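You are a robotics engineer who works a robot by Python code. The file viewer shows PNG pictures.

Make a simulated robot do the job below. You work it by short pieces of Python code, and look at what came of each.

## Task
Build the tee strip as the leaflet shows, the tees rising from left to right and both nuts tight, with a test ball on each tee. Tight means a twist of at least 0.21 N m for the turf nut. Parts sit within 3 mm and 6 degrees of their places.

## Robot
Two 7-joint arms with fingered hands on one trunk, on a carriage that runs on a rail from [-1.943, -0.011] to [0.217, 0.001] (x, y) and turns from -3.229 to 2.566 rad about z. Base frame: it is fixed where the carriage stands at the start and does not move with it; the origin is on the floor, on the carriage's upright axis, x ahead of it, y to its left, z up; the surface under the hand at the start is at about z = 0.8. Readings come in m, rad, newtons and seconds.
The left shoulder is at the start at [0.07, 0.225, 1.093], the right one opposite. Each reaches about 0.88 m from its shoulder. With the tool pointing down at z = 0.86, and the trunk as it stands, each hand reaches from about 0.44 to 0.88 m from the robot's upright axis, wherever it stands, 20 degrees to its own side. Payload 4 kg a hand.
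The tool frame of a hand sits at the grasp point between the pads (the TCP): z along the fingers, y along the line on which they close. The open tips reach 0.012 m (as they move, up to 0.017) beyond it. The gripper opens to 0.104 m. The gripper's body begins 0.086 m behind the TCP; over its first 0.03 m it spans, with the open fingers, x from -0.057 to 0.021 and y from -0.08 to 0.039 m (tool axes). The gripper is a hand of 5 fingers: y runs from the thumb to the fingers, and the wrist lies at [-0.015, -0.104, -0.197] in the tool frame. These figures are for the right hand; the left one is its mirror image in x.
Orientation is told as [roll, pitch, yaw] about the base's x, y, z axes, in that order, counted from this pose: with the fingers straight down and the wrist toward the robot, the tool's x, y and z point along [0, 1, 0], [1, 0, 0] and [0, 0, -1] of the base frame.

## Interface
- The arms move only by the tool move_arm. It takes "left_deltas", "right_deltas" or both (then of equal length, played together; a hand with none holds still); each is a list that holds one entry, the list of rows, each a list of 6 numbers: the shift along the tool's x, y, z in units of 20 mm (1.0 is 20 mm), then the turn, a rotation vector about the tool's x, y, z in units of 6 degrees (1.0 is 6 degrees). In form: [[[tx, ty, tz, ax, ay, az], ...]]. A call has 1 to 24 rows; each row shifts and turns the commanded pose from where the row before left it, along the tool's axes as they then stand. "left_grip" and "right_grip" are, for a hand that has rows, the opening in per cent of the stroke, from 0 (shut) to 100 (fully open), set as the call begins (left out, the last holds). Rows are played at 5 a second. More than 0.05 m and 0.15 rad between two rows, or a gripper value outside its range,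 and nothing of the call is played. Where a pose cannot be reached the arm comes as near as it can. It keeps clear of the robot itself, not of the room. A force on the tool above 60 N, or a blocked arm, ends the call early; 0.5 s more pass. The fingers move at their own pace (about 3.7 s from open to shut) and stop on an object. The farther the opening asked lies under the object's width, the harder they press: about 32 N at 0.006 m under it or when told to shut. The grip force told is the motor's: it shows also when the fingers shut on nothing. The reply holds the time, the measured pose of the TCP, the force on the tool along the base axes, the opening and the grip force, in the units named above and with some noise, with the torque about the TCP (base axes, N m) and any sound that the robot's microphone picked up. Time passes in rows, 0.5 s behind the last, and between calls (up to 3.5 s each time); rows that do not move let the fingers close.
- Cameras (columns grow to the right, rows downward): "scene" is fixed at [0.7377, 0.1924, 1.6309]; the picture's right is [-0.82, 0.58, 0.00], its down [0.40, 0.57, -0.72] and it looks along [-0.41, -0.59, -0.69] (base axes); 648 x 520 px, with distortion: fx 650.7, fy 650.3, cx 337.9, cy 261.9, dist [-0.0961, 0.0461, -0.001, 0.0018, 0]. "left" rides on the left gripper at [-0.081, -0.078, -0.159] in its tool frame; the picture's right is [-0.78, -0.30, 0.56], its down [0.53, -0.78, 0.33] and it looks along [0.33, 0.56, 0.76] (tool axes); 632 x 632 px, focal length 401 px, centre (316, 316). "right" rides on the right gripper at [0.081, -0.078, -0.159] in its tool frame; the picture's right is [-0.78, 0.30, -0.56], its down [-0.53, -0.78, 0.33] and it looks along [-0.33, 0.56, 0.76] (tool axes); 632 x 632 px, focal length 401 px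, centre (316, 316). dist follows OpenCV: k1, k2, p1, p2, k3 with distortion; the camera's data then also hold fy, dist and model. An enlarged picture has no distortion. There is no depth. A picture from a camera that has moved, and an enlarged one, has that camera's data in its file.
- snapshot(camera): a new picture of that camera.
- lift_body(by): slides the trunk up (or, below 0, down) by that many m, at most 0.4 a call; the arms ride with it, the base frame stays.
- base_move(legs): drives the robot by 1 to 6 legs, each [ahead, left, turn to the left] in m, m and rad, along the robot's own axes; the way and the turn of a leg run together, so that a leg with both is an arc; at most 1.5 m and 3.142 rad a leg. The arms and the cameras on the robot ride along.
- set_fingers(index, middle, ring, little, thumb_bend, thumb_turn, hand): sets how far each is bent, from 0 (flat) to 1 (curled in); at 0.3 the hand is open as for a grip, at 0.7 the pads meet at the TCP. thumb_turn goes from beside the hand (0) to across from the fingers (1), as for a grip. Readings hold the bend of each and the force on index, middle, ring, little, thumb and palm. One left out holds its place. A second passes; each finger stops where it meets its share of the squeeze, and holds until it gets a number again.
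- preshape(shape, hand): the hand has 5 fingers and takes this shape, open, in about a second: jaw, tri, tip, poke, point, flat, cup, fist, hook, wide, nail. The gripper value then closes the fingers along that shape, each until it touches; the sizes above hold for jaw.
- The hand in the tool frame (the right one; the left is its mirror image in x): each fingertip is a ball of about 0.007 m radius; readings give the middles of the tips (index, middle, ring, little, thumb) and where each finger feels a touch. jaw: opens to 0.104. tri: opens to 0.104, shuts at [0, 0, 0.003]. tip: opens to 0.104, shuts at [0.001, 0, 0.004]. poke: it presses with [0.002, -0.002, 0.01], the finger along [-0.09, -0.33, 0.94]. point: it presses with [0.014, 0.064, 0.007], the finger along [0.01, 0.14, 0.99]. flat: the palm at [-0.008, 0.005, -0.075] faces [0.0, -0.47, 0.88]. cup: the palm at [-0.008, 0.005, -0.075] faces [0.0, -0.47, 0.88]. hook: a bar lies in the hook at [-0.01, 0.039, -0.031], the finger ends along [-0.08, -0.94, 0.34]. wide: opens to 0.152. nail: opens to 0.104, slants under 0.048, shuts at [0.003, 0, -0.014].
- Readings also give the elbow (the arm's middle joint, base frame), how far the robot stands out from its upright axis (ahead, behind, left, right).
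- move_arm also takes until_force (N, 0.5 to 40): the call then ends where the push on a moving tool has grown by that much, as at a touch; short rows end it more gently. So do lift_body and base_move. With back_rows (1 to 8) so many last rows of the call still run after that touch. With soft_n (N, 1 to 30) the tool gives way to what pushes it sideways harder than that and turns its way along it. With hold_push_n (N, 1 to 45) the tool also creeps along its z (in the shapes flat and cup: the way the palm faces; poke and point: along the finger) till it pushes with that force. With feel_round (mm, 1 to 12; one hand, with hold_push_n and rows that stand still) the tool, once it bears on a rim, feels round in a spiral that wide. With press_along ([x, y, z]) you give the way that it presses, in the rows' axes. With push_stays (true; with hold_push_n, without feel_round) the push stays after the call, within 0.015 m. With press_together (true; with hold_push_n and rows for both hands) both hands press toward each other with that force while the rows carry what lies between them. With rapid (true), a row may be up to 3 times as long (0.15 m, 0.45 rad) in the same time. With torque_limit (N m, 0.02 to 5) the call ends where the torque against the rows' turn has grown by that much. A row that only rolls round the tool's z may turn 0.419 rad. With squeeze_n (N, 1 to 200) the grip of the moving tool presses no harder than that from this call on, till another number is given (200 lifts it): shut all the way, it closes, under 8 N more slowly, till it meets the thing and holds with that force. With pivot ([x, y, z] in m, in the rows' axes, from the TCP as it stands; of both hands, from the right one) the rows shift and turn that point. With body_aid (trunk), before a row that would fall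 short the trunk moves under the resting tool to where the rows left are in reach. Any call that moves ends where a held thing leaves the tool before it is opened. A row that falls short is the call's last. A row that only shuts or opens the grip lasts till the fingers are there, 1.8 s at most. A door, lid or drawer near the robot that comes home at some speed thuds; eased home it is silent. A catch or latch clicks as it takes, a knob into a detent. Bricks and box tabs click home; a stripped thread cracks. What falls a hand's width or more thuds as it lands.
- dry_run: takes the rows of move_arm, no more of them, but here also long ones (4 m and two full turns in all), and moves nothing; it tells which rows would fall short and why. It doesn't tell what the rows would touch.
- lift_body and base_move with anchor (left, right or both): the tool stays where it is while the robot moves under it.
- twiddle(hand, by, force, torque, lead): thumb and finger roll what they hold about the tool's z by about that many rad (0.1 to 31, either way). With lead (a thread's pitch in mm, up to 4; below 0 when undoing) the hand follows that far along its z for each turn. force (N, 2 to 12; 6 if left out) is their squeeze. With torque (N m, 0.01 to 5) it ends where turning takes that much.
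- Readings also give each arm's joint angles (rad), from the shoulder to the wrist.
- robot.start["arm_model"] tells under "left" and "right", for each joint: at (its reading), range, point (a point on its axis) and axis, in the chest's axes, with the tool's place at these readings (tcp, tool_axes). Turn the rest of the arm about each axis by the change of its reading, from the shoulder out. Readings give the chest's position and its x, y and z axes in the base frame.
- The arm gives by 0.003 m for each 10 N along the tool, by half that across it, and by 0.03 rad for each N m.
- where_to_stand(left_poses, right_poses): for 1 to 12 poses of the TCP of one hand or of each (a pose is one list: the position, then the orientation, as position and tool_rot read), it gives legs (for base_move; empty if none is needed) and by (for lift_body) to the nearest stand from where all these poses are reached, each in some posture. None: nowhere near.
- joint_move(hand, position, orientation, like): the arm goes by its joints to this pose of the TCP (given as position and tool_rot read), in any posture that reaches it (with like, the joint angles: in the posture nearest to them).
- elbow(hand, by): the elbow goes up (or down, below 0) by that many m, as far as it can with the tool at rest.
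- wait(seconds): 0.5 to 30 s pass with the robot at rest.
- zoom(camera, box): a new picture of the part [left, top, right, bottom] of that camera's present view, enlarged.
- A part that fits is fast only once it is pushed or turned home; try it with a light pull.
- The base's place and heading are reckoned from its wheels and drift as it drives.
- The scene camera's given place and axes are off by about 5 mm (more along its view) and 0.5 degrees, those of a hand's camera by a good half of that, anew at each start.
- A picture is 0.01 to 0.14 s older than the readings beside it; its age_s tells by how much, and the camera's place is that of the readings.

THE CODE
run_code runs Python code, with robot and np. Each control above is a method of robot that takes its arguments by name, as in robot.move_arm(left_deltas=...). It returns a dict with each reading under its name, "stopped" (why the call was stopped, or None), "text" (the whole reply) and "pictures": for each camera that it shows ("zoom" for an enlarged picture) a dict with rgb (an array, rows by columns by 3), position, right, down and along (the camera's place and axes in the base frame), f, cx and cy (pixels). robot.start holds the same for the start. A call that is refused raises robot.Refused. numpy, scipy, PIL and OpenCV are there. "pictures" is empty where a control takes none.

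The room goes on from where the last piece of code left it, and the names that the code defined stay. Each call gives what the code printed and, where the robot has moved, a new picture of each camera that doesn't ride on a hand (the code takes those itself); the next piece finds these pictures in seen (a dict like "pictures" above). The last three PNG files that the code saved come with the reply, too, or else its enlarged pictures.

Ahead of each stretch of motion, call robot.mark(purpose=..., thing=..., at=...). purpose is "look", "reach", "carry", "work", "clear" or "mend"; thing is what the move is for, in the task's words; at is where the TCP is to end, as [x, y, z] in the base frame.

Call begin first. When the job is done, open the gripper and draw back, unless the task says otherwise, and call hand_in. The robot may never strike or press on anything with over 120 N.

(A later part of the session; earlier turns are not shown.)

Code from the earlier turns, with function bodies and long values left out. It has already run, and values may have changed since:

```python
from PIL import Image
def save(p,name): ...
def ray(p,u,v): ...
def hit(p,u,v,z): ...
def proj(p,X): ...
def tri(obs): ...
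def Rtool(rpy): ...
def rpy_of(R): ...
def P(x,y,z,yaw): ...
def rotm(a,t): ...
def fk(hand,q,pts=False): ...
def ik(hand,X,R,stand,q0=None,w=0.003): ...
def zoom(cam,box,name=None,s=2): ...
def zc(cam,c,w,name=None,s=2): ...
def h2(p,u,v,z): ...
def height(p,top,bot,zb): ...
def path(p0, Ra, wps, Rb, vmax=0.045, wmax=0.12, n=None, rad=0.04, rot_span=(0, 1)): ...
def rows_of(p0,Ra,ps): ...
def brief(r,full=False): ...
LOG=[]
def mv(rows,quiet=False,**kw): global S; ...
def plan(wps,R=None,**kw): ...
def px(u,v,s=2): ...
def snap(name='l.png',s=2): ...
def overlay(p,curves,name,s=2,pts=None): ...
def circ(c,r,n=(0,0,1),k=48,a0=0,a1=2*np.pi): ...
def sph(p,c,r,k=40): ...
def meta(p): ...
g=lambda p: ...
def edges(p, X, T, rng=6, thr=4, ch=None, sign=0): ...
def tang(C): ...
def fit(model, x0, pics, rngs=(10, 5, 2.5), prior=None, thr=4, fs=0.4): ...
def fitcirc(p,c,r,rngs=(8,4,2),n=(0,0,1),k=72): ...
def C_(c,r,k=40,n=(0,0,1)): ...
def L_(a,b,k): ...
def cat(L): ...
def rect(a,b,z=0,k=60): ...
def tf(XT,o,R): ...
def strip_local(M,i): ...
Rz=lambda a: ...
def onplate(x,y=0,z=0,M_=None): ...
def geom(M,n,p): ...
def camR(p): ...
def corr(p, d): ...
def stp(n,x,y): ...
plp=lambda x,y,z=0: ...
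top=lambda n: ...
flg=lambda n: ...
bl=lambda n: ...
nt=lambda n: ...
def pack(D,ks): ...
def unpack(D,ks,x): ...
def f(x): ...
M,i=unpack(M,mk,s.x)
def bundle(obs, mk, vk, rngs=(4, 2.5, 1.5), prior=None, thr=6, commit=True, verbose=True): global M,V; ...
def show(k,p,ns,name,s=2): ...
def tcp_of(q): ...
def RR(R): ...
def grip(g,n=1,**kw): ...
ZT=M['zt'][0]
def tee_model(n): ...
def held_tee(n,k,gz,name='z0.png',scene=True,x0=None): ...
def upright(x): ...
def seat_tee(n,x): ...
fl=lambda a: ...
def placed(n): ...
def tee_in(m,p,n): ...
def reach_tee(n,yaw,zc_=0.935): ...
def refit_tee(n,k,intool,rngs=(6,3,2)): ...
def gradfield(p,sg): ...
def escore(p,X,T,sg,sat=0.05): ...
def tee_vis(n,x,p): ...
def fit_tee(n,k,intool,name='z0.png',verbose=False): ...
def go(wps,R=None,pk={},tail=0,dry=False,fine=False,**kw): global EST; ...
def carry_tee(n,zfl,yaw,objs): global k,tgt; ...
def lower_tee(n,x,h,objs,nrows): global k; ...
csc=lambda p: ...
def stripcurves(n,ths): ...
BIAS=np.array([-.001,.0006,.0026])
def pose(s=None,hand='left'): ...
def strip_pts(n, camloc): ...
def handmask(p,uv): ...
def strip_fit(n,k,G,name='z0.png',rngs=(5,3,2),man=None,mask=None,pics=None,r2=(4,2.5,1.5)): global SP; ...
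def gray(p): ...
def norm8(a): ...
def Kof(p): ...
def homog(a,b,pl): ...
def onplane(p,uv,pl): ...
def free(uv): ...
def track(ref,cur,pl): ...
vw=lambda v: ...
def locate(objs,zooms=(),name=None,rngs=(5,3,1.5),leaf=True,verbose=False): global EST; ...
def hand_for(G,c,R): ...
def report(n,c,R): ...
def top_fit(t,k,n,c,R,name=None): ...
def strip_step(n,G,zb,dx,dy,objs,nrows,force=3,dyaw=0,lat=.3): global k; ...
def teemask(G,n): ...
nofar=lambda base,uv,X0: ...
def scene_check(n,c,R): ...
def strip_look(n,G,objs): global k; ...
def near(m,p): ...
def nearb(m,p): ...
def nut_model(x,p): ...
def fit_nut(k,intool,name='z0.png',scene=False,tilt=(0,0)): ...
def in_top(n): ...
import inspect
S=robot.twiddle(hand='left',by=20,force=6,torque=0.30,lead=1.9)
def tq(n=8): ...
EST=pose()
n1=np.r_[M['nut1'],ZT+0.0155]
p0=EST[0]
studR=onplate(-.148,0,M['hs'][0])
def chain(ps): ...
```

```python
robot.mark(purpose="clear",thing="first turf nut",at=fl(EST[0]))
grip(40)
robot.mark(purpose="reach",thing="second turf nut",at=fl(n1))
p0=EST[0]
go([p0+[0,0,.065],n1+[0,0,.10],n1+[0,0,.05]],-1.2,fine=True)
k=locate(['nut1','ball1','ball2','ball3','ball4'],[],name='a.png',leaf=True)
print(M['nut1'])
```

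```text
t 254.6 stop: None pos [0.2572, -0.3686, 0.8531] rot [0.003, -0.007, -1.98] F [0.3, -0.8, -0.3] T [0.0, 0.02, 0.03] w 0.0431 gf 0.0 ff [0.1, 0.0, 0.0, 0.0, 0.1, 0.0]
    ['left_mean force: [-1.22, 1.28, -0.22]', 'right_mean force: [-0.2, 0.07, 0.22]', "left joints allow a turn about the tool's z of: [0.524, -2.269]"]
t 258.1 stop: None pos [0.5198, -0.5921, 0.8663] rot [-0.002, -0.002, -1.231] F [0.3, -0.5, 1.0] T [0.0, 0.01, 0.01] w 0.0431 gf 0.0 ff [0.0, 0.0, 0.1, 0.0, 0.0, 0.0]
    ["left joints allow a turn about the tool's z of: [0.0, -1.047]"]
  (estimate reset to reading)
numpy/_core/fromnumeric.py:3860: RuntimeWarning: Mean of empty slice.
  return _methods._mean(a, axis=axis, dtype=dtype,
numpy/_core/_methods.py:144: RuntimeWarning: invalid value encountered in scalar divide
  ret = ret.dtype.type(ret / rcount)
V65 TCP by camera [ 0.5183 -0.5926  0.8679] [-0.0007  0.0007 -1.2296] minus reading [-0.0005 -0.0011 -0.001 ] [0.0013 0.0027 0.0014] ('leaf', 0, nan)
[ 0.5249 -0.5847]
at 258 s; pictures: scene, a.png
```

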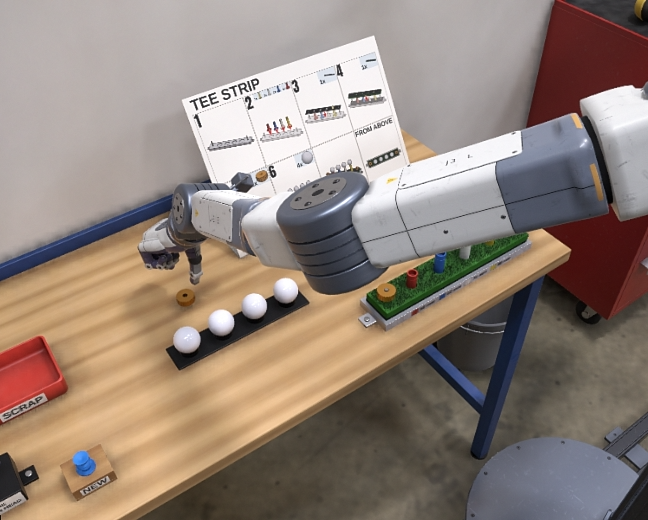

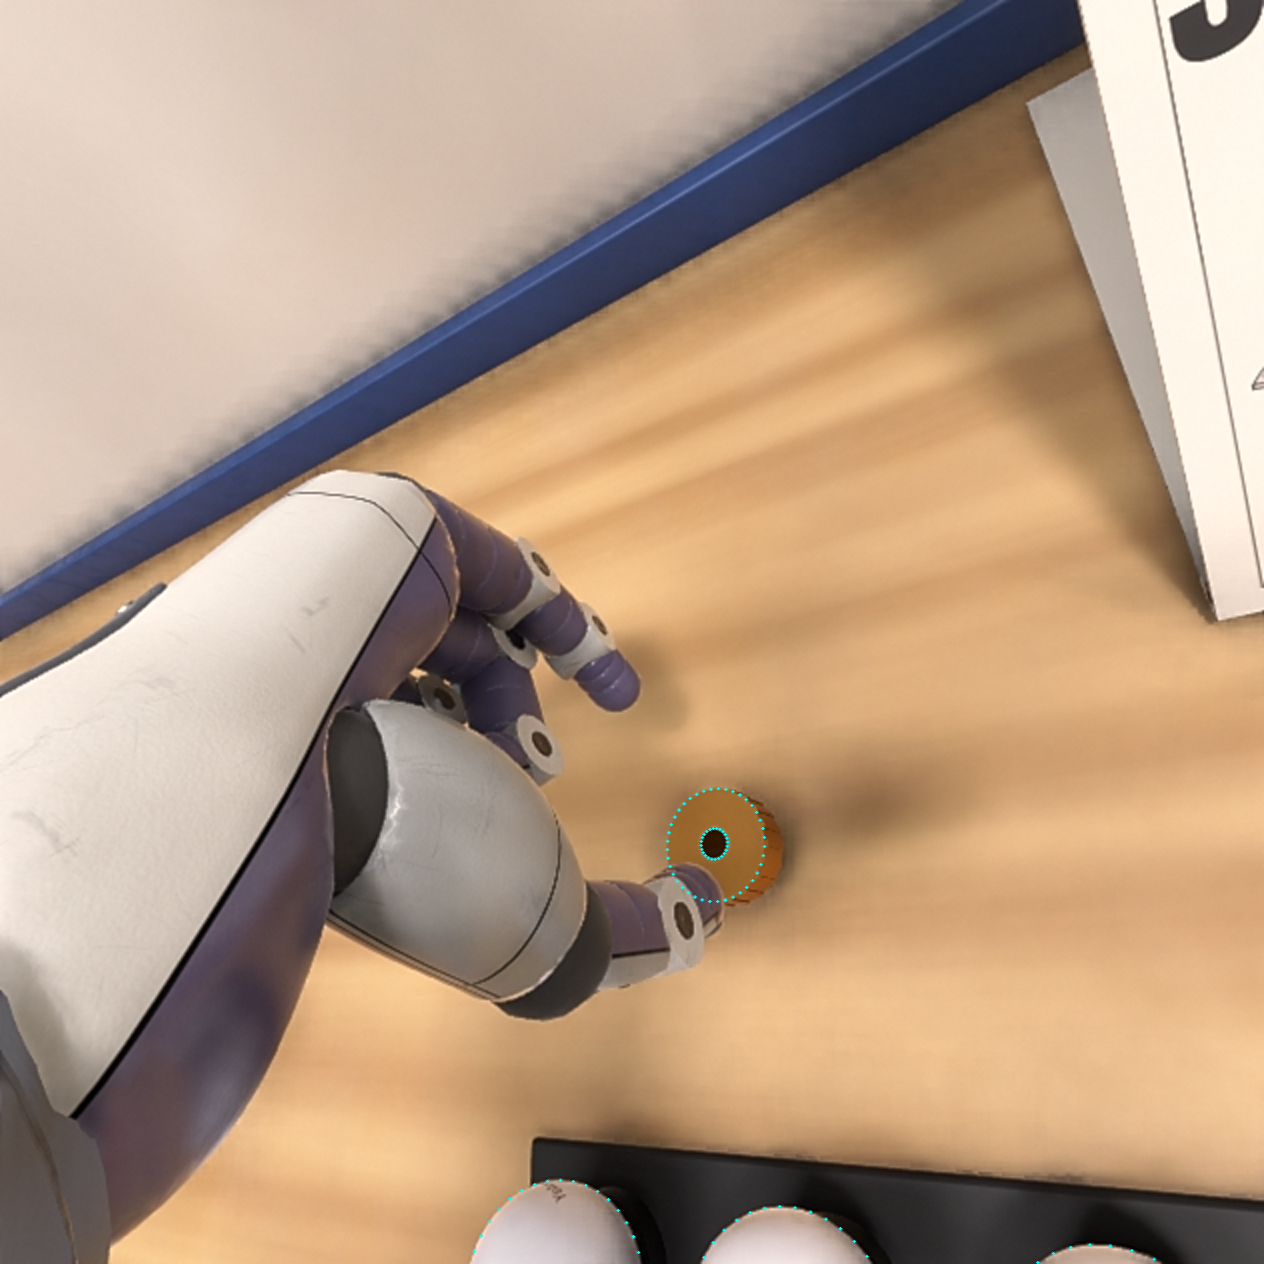

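```python
tg=n1+[0.0003,0,0]
go([tg+[0,0,.025],tg],-1.1,fine=True,dry=True,pk=dict(vmax=.02,rad=.012))
go([tg+[0,0,.025],tg],-1.1,fine=True,pk=dict(vmax=.02,rad=.012))
k=locate(['nut1','ball1','ball2','ball3','ball4'],[],name='a.png',leaf=False)
e=EST[1].T@(np.r_[M['nut1'],ZT+.0174]-EST[0]);print('nut top in tool',e);brief(S,True)
```

```text
6 every row is in reach
left fingertips at the last pose, as now bent (base frame): [[0.54, -0.609, 0.812], [0.533, -0.577, 0.863], [0.546, -0.567, 0.871], [0.555, -0.56, 0.878], [0.514, -0.559, 0.813]]
t 259.5 stop: None pos [0.5263, -0.5831, 0.8172] rot [-0.003, 0.0, -1.1] F [-0.3, 1.0, -0.1] T [-0.01, -0.01, -0.02] w 0.0431 gf 0.1 ff [0.0, 0.0, 0.0, 0.0, 0.1, 0.0]
    ["left joints allow a turn about the tool's z of: [0.0, -0.698]"]
V66 TCP by camera [ 0.5251 -0.5845  0.8196] [-0.0015  0.0009 -1.1002] minus reading [-0.0002 -0.002  -0.0002] [ 0.0015  0.0009 -0.0002] 
nut top in tool [-0.0003  0.0001 -0.0008]
t 259.5 stop: None pos [0.5263, -0.5831, 0.8172] rot [-0.003, 0.0, -1.1] F [-0.3, 1.0, -0.1] T [-0.01, -0.01, -0.02] w 0.0431 gf 0.1 ff [0.0, 0.0, 0.0, 0.0, 0.1, 0.0]
    ["left joints allow a turn about the tool's z of: [0.0, -0.698]"]
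   q [0.983, 0.471, -1.497, 0.609, 0.949, -0.459, 0.712] elbow [0.4391, -0.2154, 1.1823] tips [[-0.0001, 0.0281, 0.0038], [0.0091, -0.0042, -0.0472], [0.0254, -0.0066, -0.0554], [0.0352, -0.0088, -0.0618], [0.0002, -0.0296, 0.0034]] chest [0.0006, -0.0001, 1.3535]
at 260 s; pictures: scene, a.png
```

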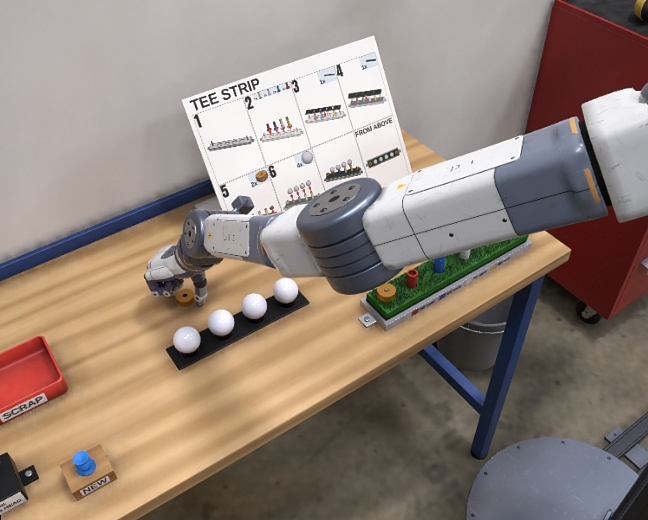

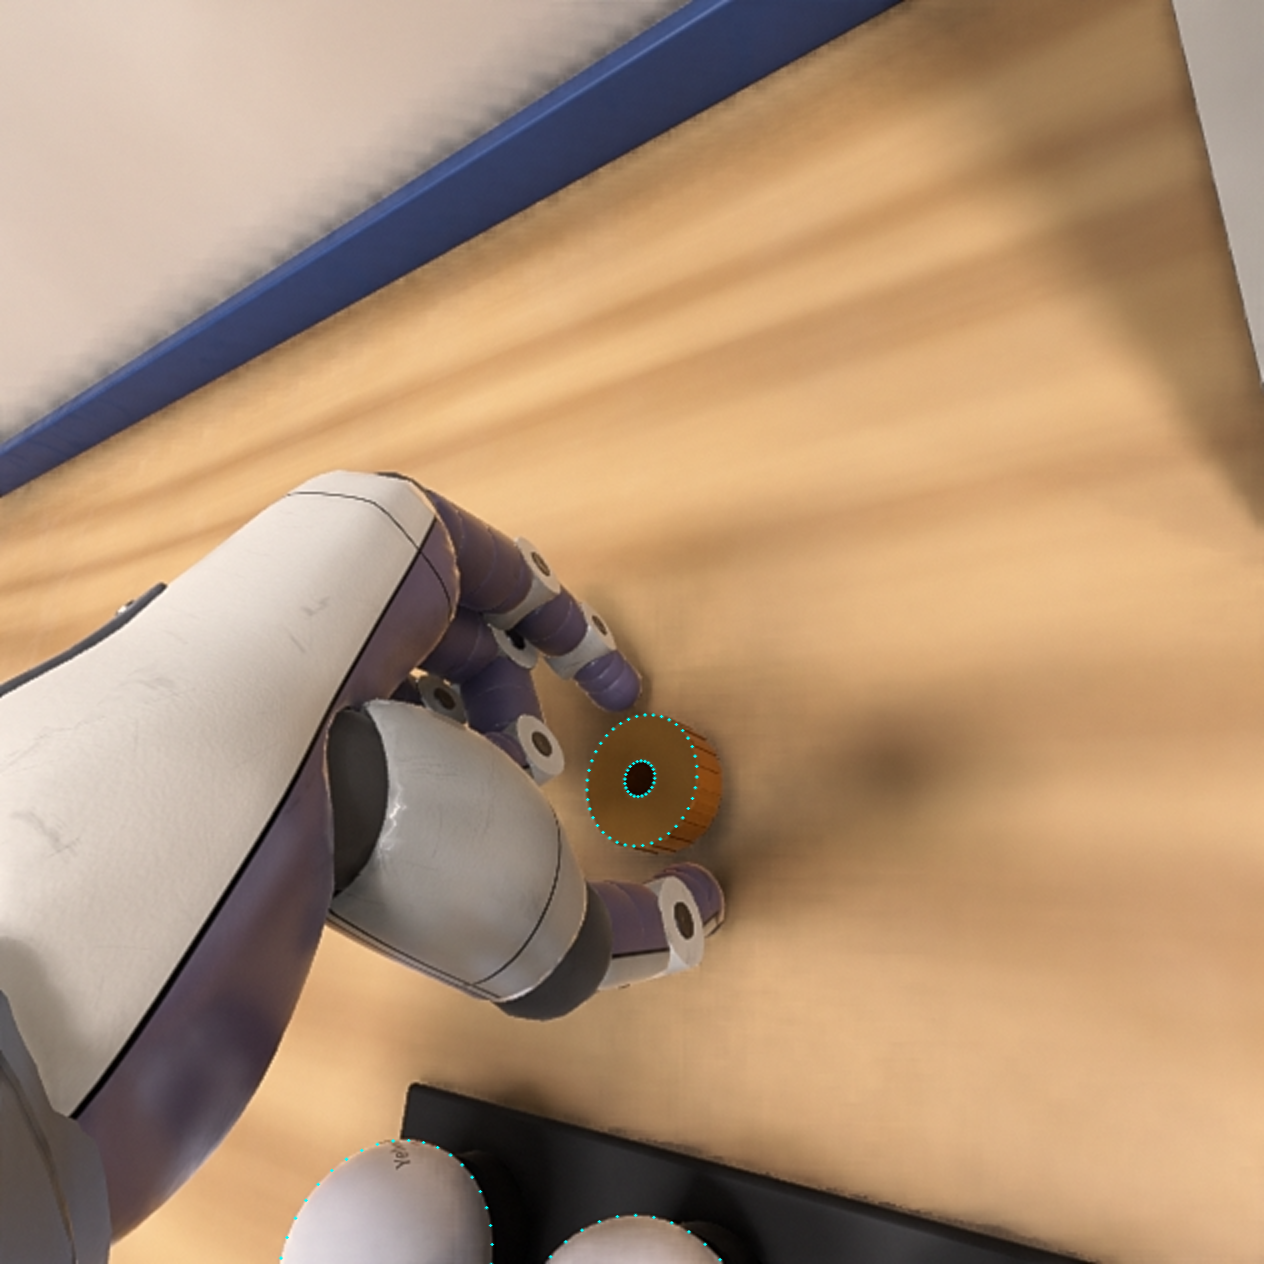

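```python
mv([[0,0,0.075,0,0,0]]+[[0]*6]*5,left_grip=0,squeeze_n=8)
k=locate(['ball1','ball2','ball3','ball4','nut1'],[],leaf=False)
stud=studR
x=fit_nut(k,(-0.0003,0,-0.0023),'z0.png')
p=zc('left',(200,590),70,'z1.png')
p=zc('scene',(236,316),150,'z2.png')
```

```text
t 261.2 stop: None pos [0.5267, -0.5845, 0.8147] rot [-0.003, 0.0, -1.1] F [-0.8, 0.8, 0.8] T [0.02, 0.02, 0.0] w 0.0276 gf 8.0 ff [7.2, 0.0, 0.1, 0.0, 7.2, 0.1]
    ['left_mean force: [-0.2, 0.02, 0.03]', 'left_touch: [[0.0002, 0.0164, 0.003], -, -, -, [0.0002, -0.0148, 0.0028]]', 'right_mean force: [0.2, 0.03, -0.03]', "left joints allow a turn about the tool's z of: [0.0, -0.698]"]
V67 TCP by camera [ 0.5244 -0.5845  0.8166] [-0.0013  0.0048 -1.1046] minus reading [-0.0013 -0.0006 -0.0007] [ 0.0017  0.0048 -0.0046] 
nut top [ 0.5245 -0.5845  0.8207  0.007  -0.001 ] (133, 0.45, 0.75) of 145 in tool [ 0.0001  0.     -0.0041] bottom minus stud top [ 564.2235 -215.9014  -55.253 ]
at 261 s; pictures: scene, z0.png, z1.png, z2.png
```

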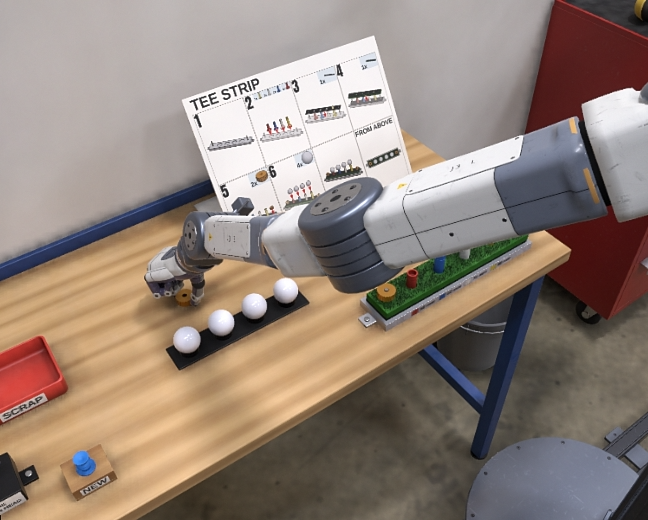

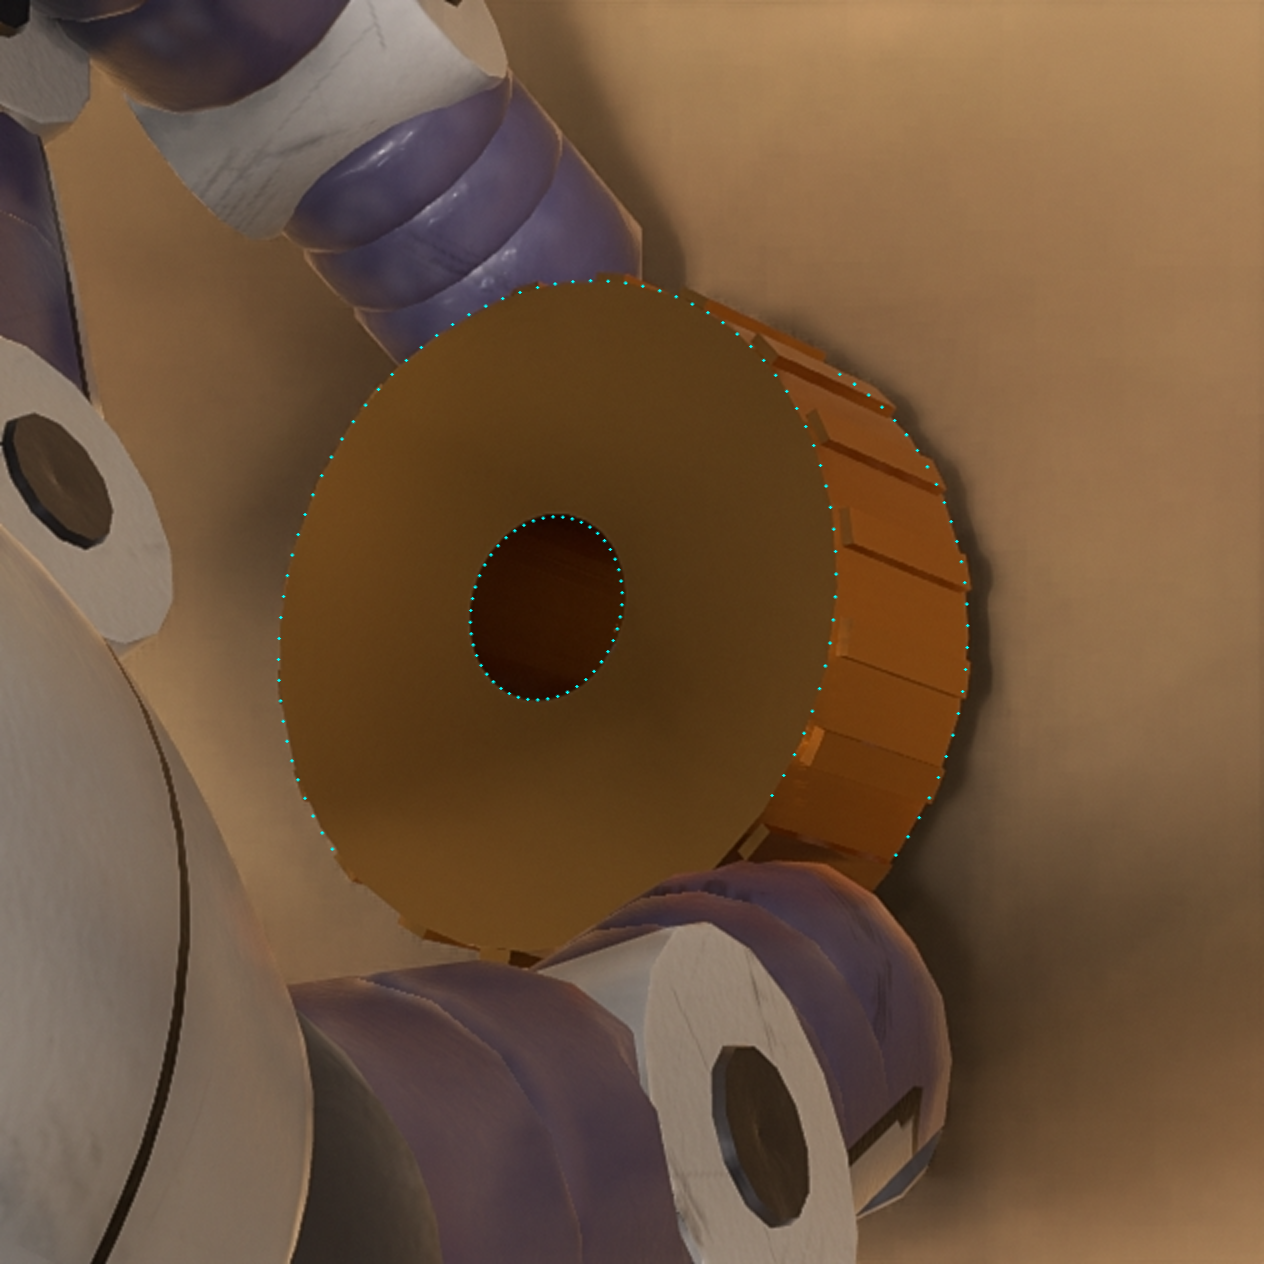

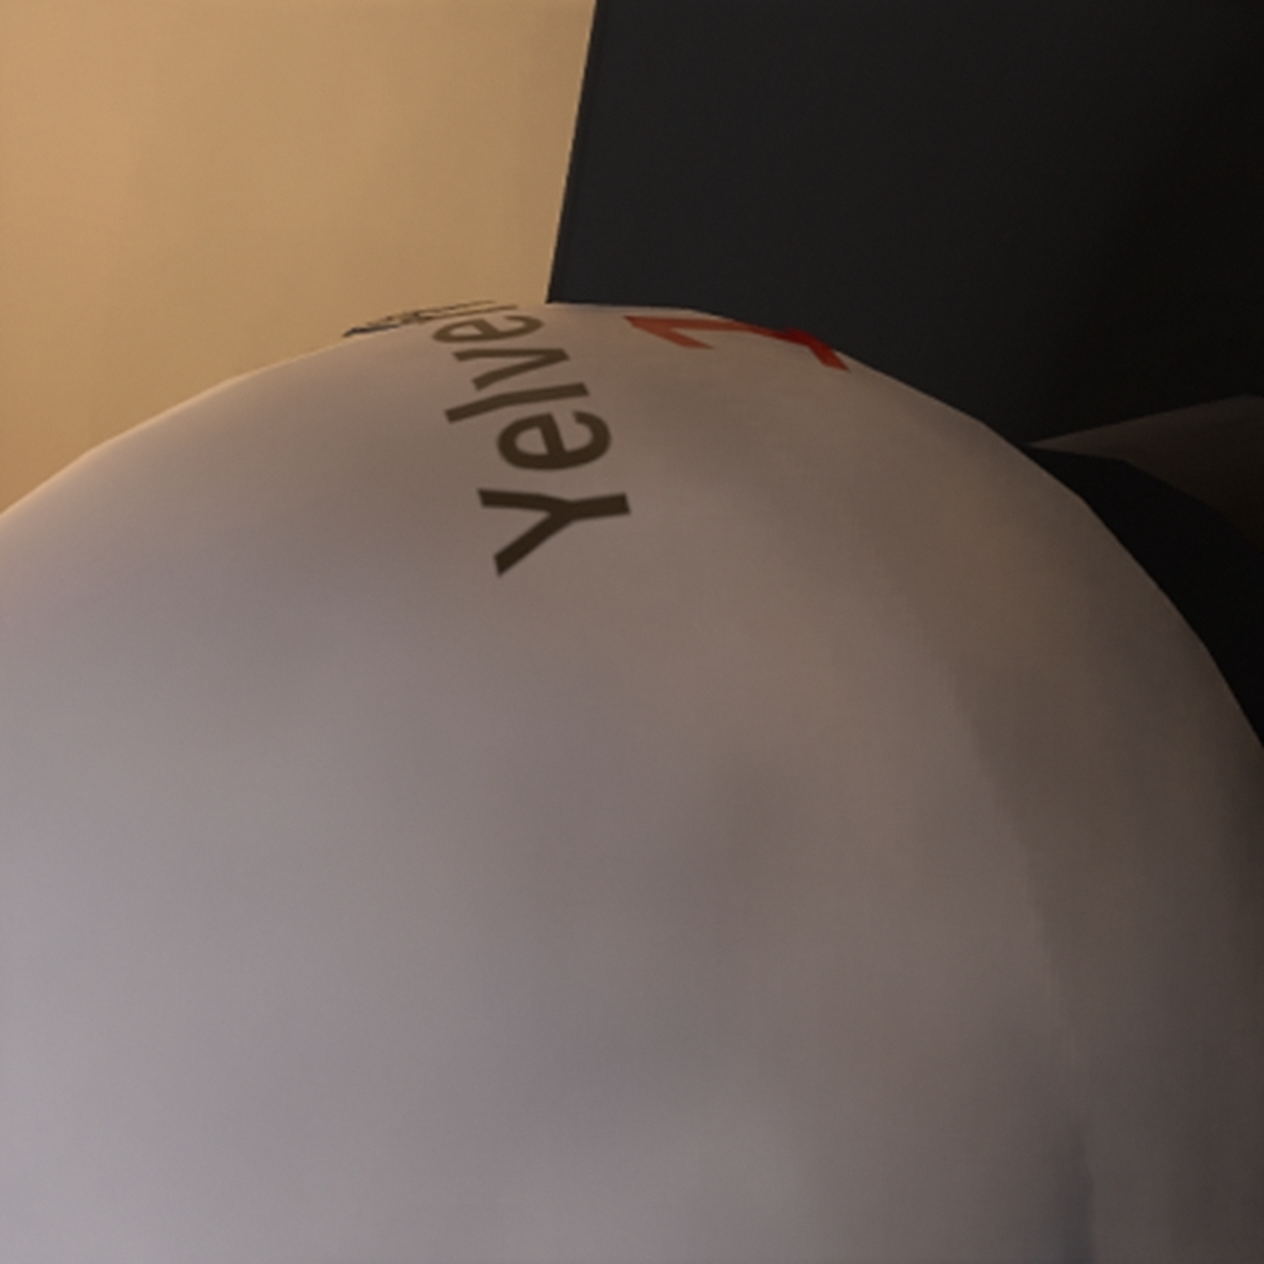

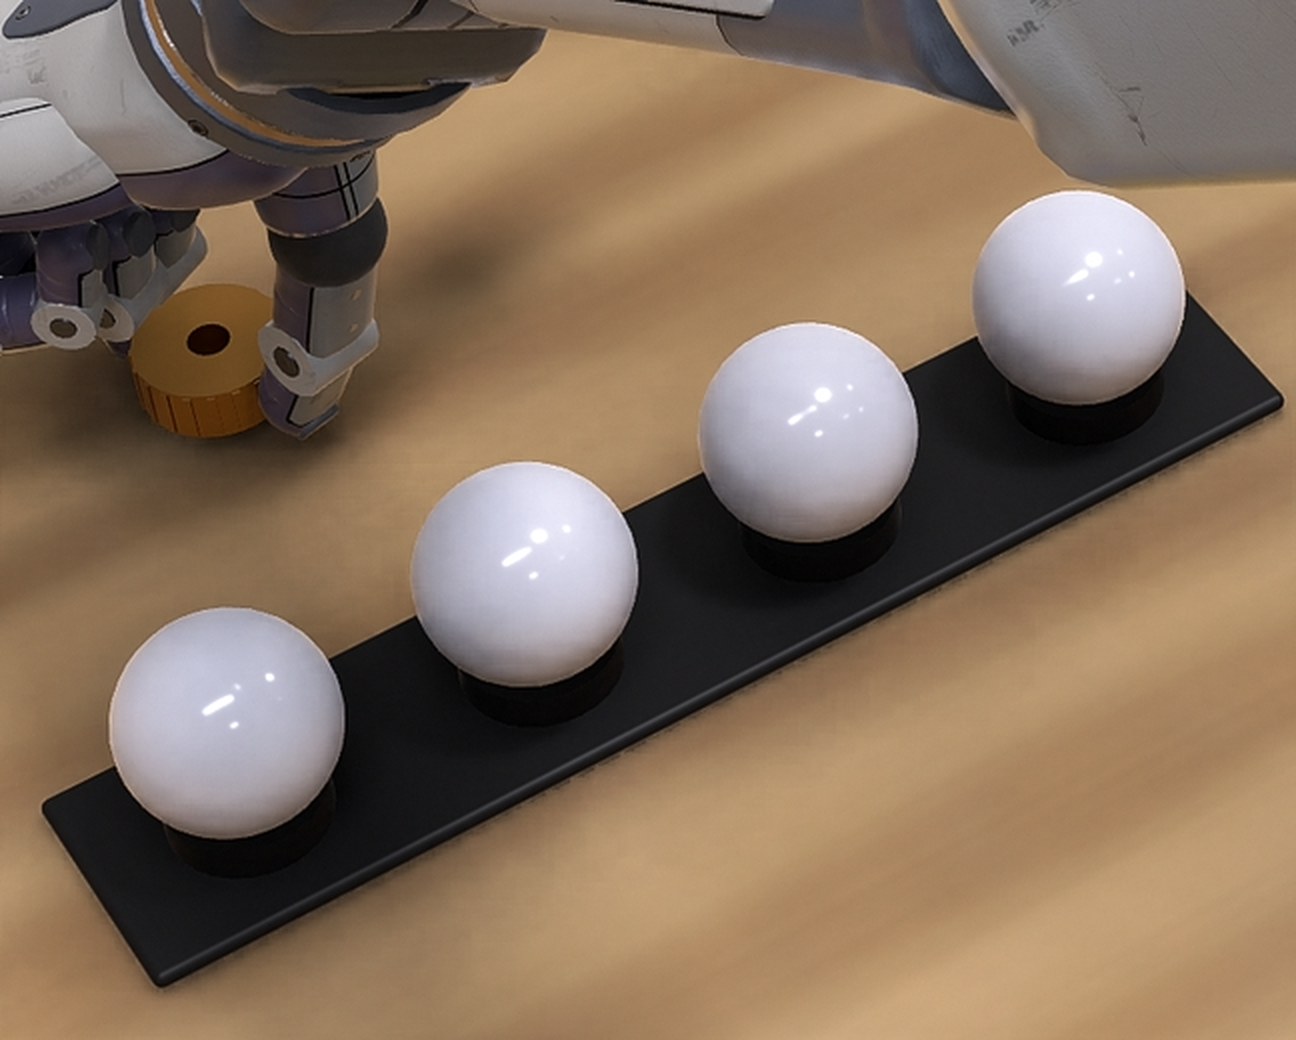

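```python
it=np.array([0.0001,0,-0.0041]);YR=-2.15
hov=studR+[0,0,.0174+.009]-RR(YR)@it
robot.mark(purpose="carry",thing="second turf nut onto the right stud",at=fl(hov-[0,0,.022]))
p0=EST[0]
W=[p0+[0,0,.09],[.36,-.48,.94],hov+[0,0,.07],hov]
go(W,YR,fine=True,dry=True,pk=dict(rot_span=(0.1,.88)))
go(W,YR,fine=True,pk=dict(rot_span=(0.1,.88)))
brief(S,True)
k=locate(['near','plate','turf'],[],name='a.png',leaf=True)
x=fit_nut(k,it,'z0.png',scene=True)
```

```text
22 every row is in reach
left fingertips at the last pose, as now bent (base frame): [[-0.05, -0.39, 0.873], [-0.03, -0.373, 0.93], [-0.014, -0.379, 0.937], [-0.005, -0.385, 0.943], [-0.028, -0.356, 0.873]]
t 265.9 stop: None pos [-0.0392, -0.3736, 0.8768] rot [0.007, 0.0, -2.14] F [-0.2, -0.7, 0.0] T [-0.01, -0.02, 0.01] w 0.0263 gf 7.6 ff [7.0, 0.1, 0.1, 0.1, 7.1, 0.0]
    ['left_touch: [[-0.0015, 0.0159, 0.0042], -, -, -, [0.0002, -0.014, 0.0032]]', "left joints allow a turn about the tool's z of: [0.873, -1.222]"]
t 265.9 stop: None pos [-0.0392, -0.3736, 0.8768] rot [0.007, 0.0, -2.14] F [-0.2, -0.7, 0.0] T [-0.01, -0.02, 0.01] w 0.0263 gf 7.6 ff [7.0, 0.1, 0.1, 0.1, 7.1, 0.0]
    ['left_touch: [[-0.0015, 0.0159, 0.0042], -, -, -, [0.0002, -0.014, 0.0032]]', "left joints allow a turn about the tool's z of: [0.873, -1.222]"]
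   q [0.869, 0.155, -1.787, 1.761, 0.255, -1.066, 1.068] elbow [0.3393, -0.2391, 1.1308] tips [[-0.0007, 0.0205, 0.0029], [0.0082, -0.0016, -0.0596], [0.0256, -0.0036, -0.0656], [0.0367, -0.0061, -0.0691], [-0.0004, -0.0199, 0.0033]] chest [0.0005, -0.0001, 1.3536]
Traceback (most recent call last):
  File "code85", line 9, in <module>
    k=locate(['near','plate','turf'],[],name='a.png',leaf=True)
  File "code48", line 43, in locate
    tr=[track(vw(a),corr(p,V[k]),LP) for a in ('V23','V15')];X=np.concatenate([t[0] for t in tr]);q=np.concatenate([t[1] for t in tr])
        ~~~~~^^^^^^^^^^^^^^^^^^^^^^^
  File "code48", line 22, in track
    ok=(st[:,0]>0)&(er[:,0]<14)
        ~~^^^^^
TypeError: 'NoneType' object is not subscriptable
at 266 s; pictures: scene
```

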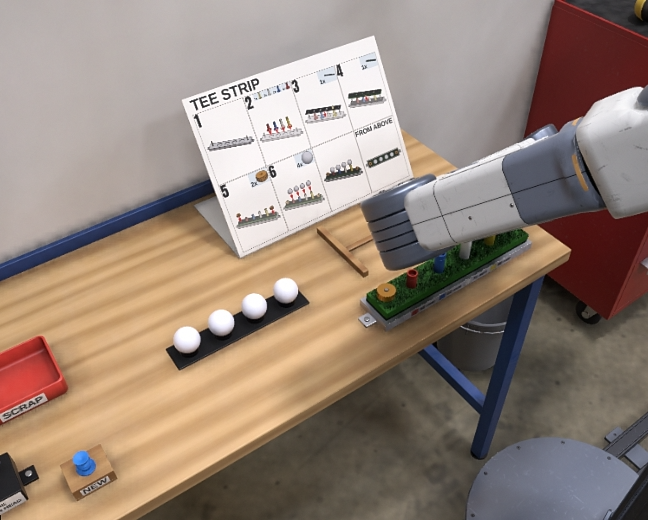

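```python
k=locate(['near','plate','turf'],[],name='a.png',leaf=False)
x=fit_nut(k,it,'z0.png')
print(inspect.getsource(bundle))
import types
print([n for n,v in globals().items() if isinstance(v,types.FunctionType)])
p=robot.snapshot(camera='right')['pictures']['right'];Image.fromarray(p['rgb']).save('r.png')
```

```text
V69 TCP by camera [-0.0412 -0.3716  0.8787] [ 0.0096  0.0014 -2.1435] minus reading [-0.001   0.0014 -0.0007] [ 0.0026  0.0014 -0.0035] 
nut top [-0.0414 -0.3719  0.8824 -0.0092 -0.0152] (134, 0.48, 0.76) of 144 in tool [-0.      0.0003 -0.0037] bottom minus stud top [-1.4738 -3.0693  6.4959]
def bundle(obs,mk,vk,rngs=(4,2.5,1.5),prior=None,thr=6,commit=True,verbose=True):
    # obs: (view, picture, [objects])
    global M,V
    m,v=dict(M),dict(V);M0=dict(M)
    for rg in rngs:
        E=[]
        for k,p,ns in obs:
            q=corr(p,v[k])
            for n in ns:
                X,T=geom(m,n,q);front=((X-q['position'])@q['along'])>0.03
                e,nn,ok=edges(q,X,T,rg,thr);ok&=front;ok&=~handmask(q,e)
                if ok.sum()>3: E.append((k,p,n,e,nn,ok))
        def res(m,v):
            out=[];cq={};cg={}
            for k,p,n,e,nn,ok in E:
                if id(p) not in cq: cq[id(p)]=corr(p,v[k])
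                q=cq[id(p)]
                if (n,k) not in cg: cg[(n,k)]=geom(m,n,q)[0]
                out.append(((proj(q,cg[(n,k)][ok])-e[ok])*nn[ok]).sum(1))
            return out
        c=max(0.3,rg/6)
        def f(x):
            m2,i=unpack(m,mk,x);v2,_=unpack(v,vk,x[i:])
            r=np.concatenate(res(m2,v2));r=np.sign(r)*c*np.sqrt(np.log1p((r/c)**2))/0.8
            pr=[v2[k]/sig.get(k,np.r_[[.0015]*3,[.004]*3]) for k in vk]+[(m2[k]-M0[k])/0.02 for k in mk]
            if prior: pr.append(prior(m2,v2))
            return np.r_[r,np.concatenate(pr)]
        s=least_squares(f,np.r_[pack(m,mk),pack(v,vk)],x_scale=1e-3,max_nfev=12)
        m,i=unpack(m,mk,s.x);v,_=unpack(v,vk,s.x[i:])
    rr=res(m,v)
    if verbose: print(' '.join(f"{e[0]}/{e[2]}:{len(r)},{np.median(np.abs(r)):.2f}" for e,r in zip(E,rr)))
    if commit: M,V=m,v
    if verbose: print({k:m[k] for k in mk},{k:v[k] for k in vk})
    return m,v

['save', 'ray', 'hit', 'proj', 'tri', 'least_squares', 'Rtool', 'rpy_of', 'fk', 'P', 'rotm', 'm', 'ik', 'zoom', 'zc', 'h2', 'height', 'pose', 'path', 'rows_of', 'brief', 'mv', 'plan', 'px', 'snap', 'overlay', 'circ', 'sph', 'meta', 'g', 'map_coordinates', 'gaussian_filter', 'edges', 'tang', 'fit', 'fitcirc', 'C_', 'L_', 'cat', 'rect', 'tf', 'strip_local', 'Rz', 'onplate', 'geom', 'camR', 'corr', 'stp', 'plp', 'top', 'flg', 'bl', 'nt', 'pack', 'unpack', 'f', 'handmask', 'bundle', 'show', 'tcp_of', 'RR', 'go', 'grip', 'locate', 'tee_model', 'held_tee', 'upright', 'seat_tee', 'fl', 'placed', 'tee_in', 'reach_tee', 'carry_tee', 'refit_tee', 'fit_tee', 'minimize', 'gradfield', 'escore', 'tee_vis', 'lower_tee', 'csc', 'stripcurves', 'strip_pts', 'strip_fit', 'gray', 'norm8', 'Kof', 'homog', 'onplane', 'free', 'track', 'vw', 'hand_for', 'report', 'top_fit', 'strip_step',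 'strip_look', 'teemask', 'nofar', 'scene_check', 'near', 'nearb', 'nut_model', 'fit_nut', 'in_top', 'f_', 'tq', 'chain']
at 266 s; pictures: a.png, z0.png, r.png
```

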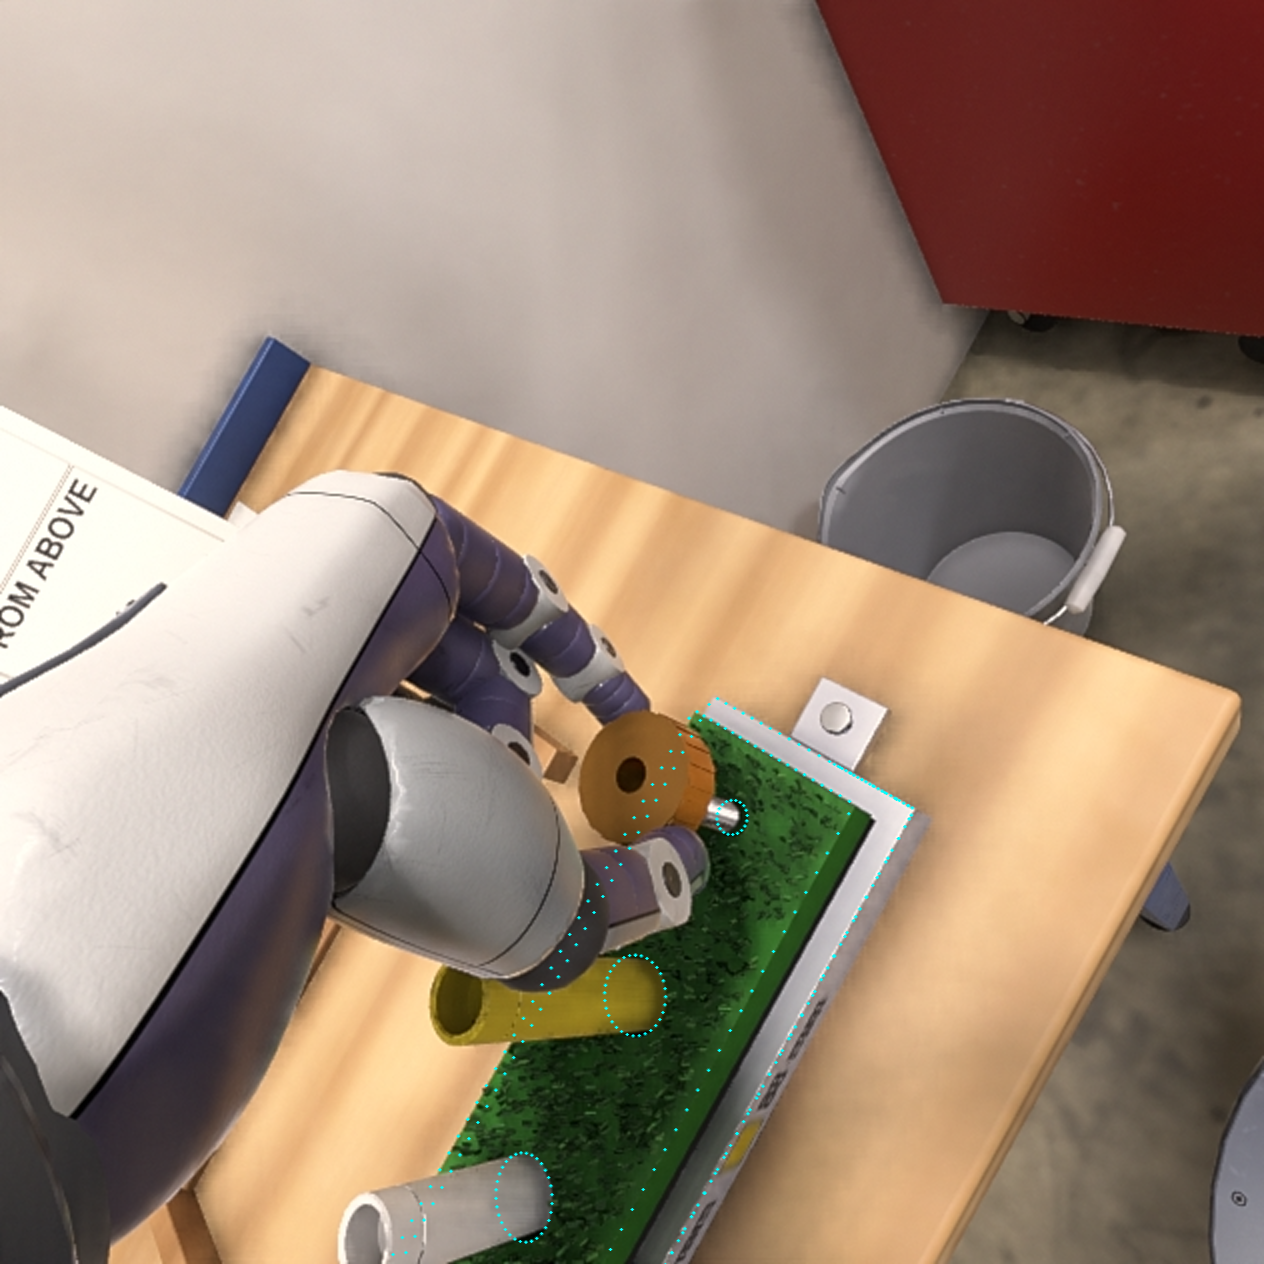

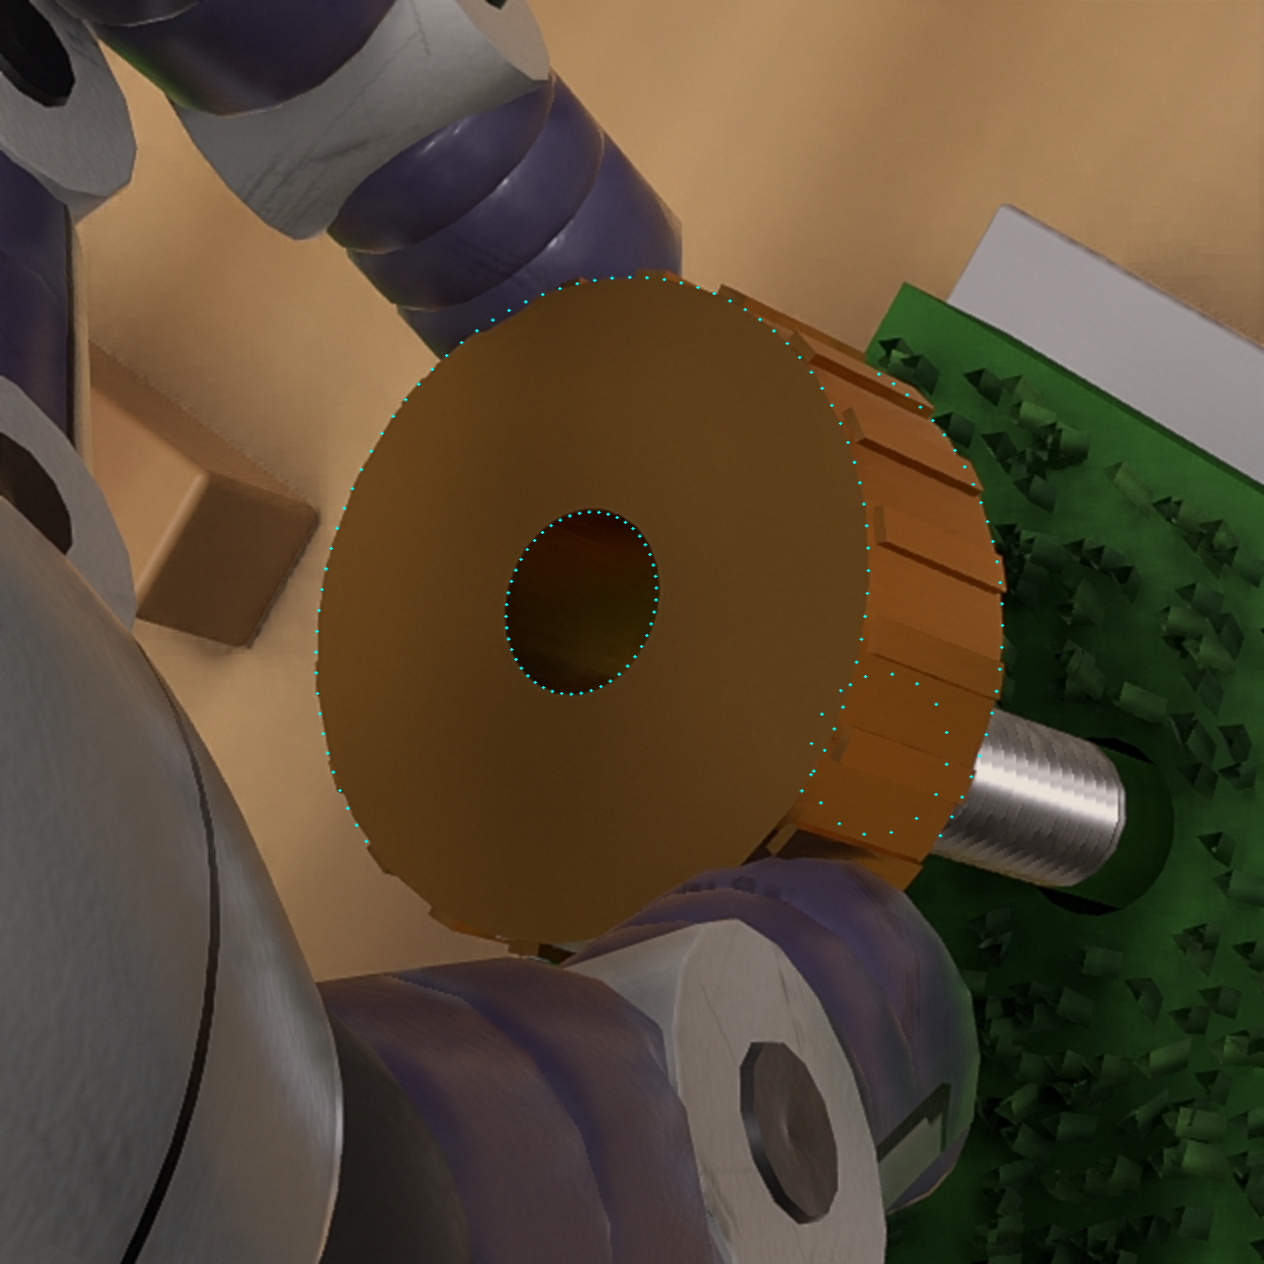

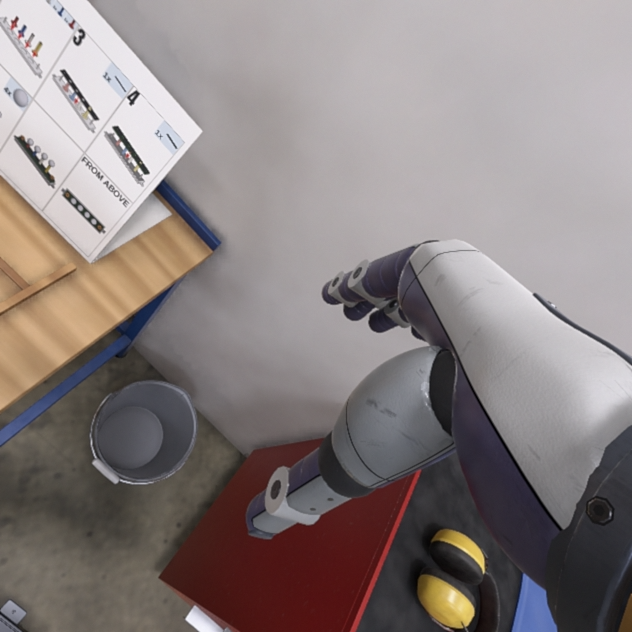

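```python
ROB=['near','plate','top_yellow','top_white'];RZ=[((390,400),200),((230,550),170)]
k=locate(ROB,RZ,leaf=False,verbose=True)
x=fit_nut(k,(0,0.0003,-0.0037),'z0.png')
it=EST[1].T@(x[:3]-EST[0])
Rn=RR(YR)
tg=studR+[0,0,.0174+.002]-Rn@it
print(tg-EST[0])
go([tg],Rn,pk=dict(n=3))
k=locate(ROB,RZ,leaf=False)
x=fit_nut(k,it,'z0.png')
```

```text
V70/near:55,0.18 V70/plate:50,0.13 V70/top_yellow:23,0.59 V70/top_white:25,0.22 V70/near:36,0.12 V70/plate:32,0.16 V70/top_yellow:24,0.11 V70/top_white:27,0.18
{} {'V70': array([-0.0001,  0.0023,  0.002 , -0.0023,  0.0006,  0.0006])}
V70 TCP by camera [-0.0411 -0.3709  0.8804] [ 0.0093 -0.0036 -2.1413] minus reading [-0.0009  0.0021  0.001 ] [ 0.0023 -0.0036 -0.0013] 
nut top [-0.0413 -0.3711  0.8842 -0.008  -0.0123] (136, 0.47, 0.71) of 145 in tool [-0.0001  0.0003 -0.0038] bottom minus stud top [-1.3569 -2.3208  8.2985]
[ 0.0015  0.0026 -0.0063]
t 266.8 stop: None pos [-0.0378, -0.3697, 0.8699] rot [-0.002, -0.002, -2.15] F [-1.1, 0.2, -0.9] T [0.01, -0.03, 0.01] w 0.0263 gf 7.6 ff [7.0, 0.1, 0.0, 0.0, 7.0, 0.0]
    ['left_touch: [[-0.0011, 0.016, 0.0039], -, -, -, [0.0001, -0.0147, 0.0028]]', "left joints allow a turn about the tool's z of: [0.873, -1.222]"]
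V71 TCP by camera [-0.0385 -0.3685  0.8734] [ 0.0001 -0.0043 -2.1505] minus reading [0.0003 0.0006 0.0009] [ 0.0021 -0.0023 -0.0005] 
nut top [-0.0387 -0.3687  0.8771  0.0009 -0.0155] (134, 0.45, 0.77) of 145 in tool [-0.      0.0004 -0.0037] bottom minus stud top [1.0732 0.0663 1.1871]
at 267 s; pictures: scene, z0.png
```

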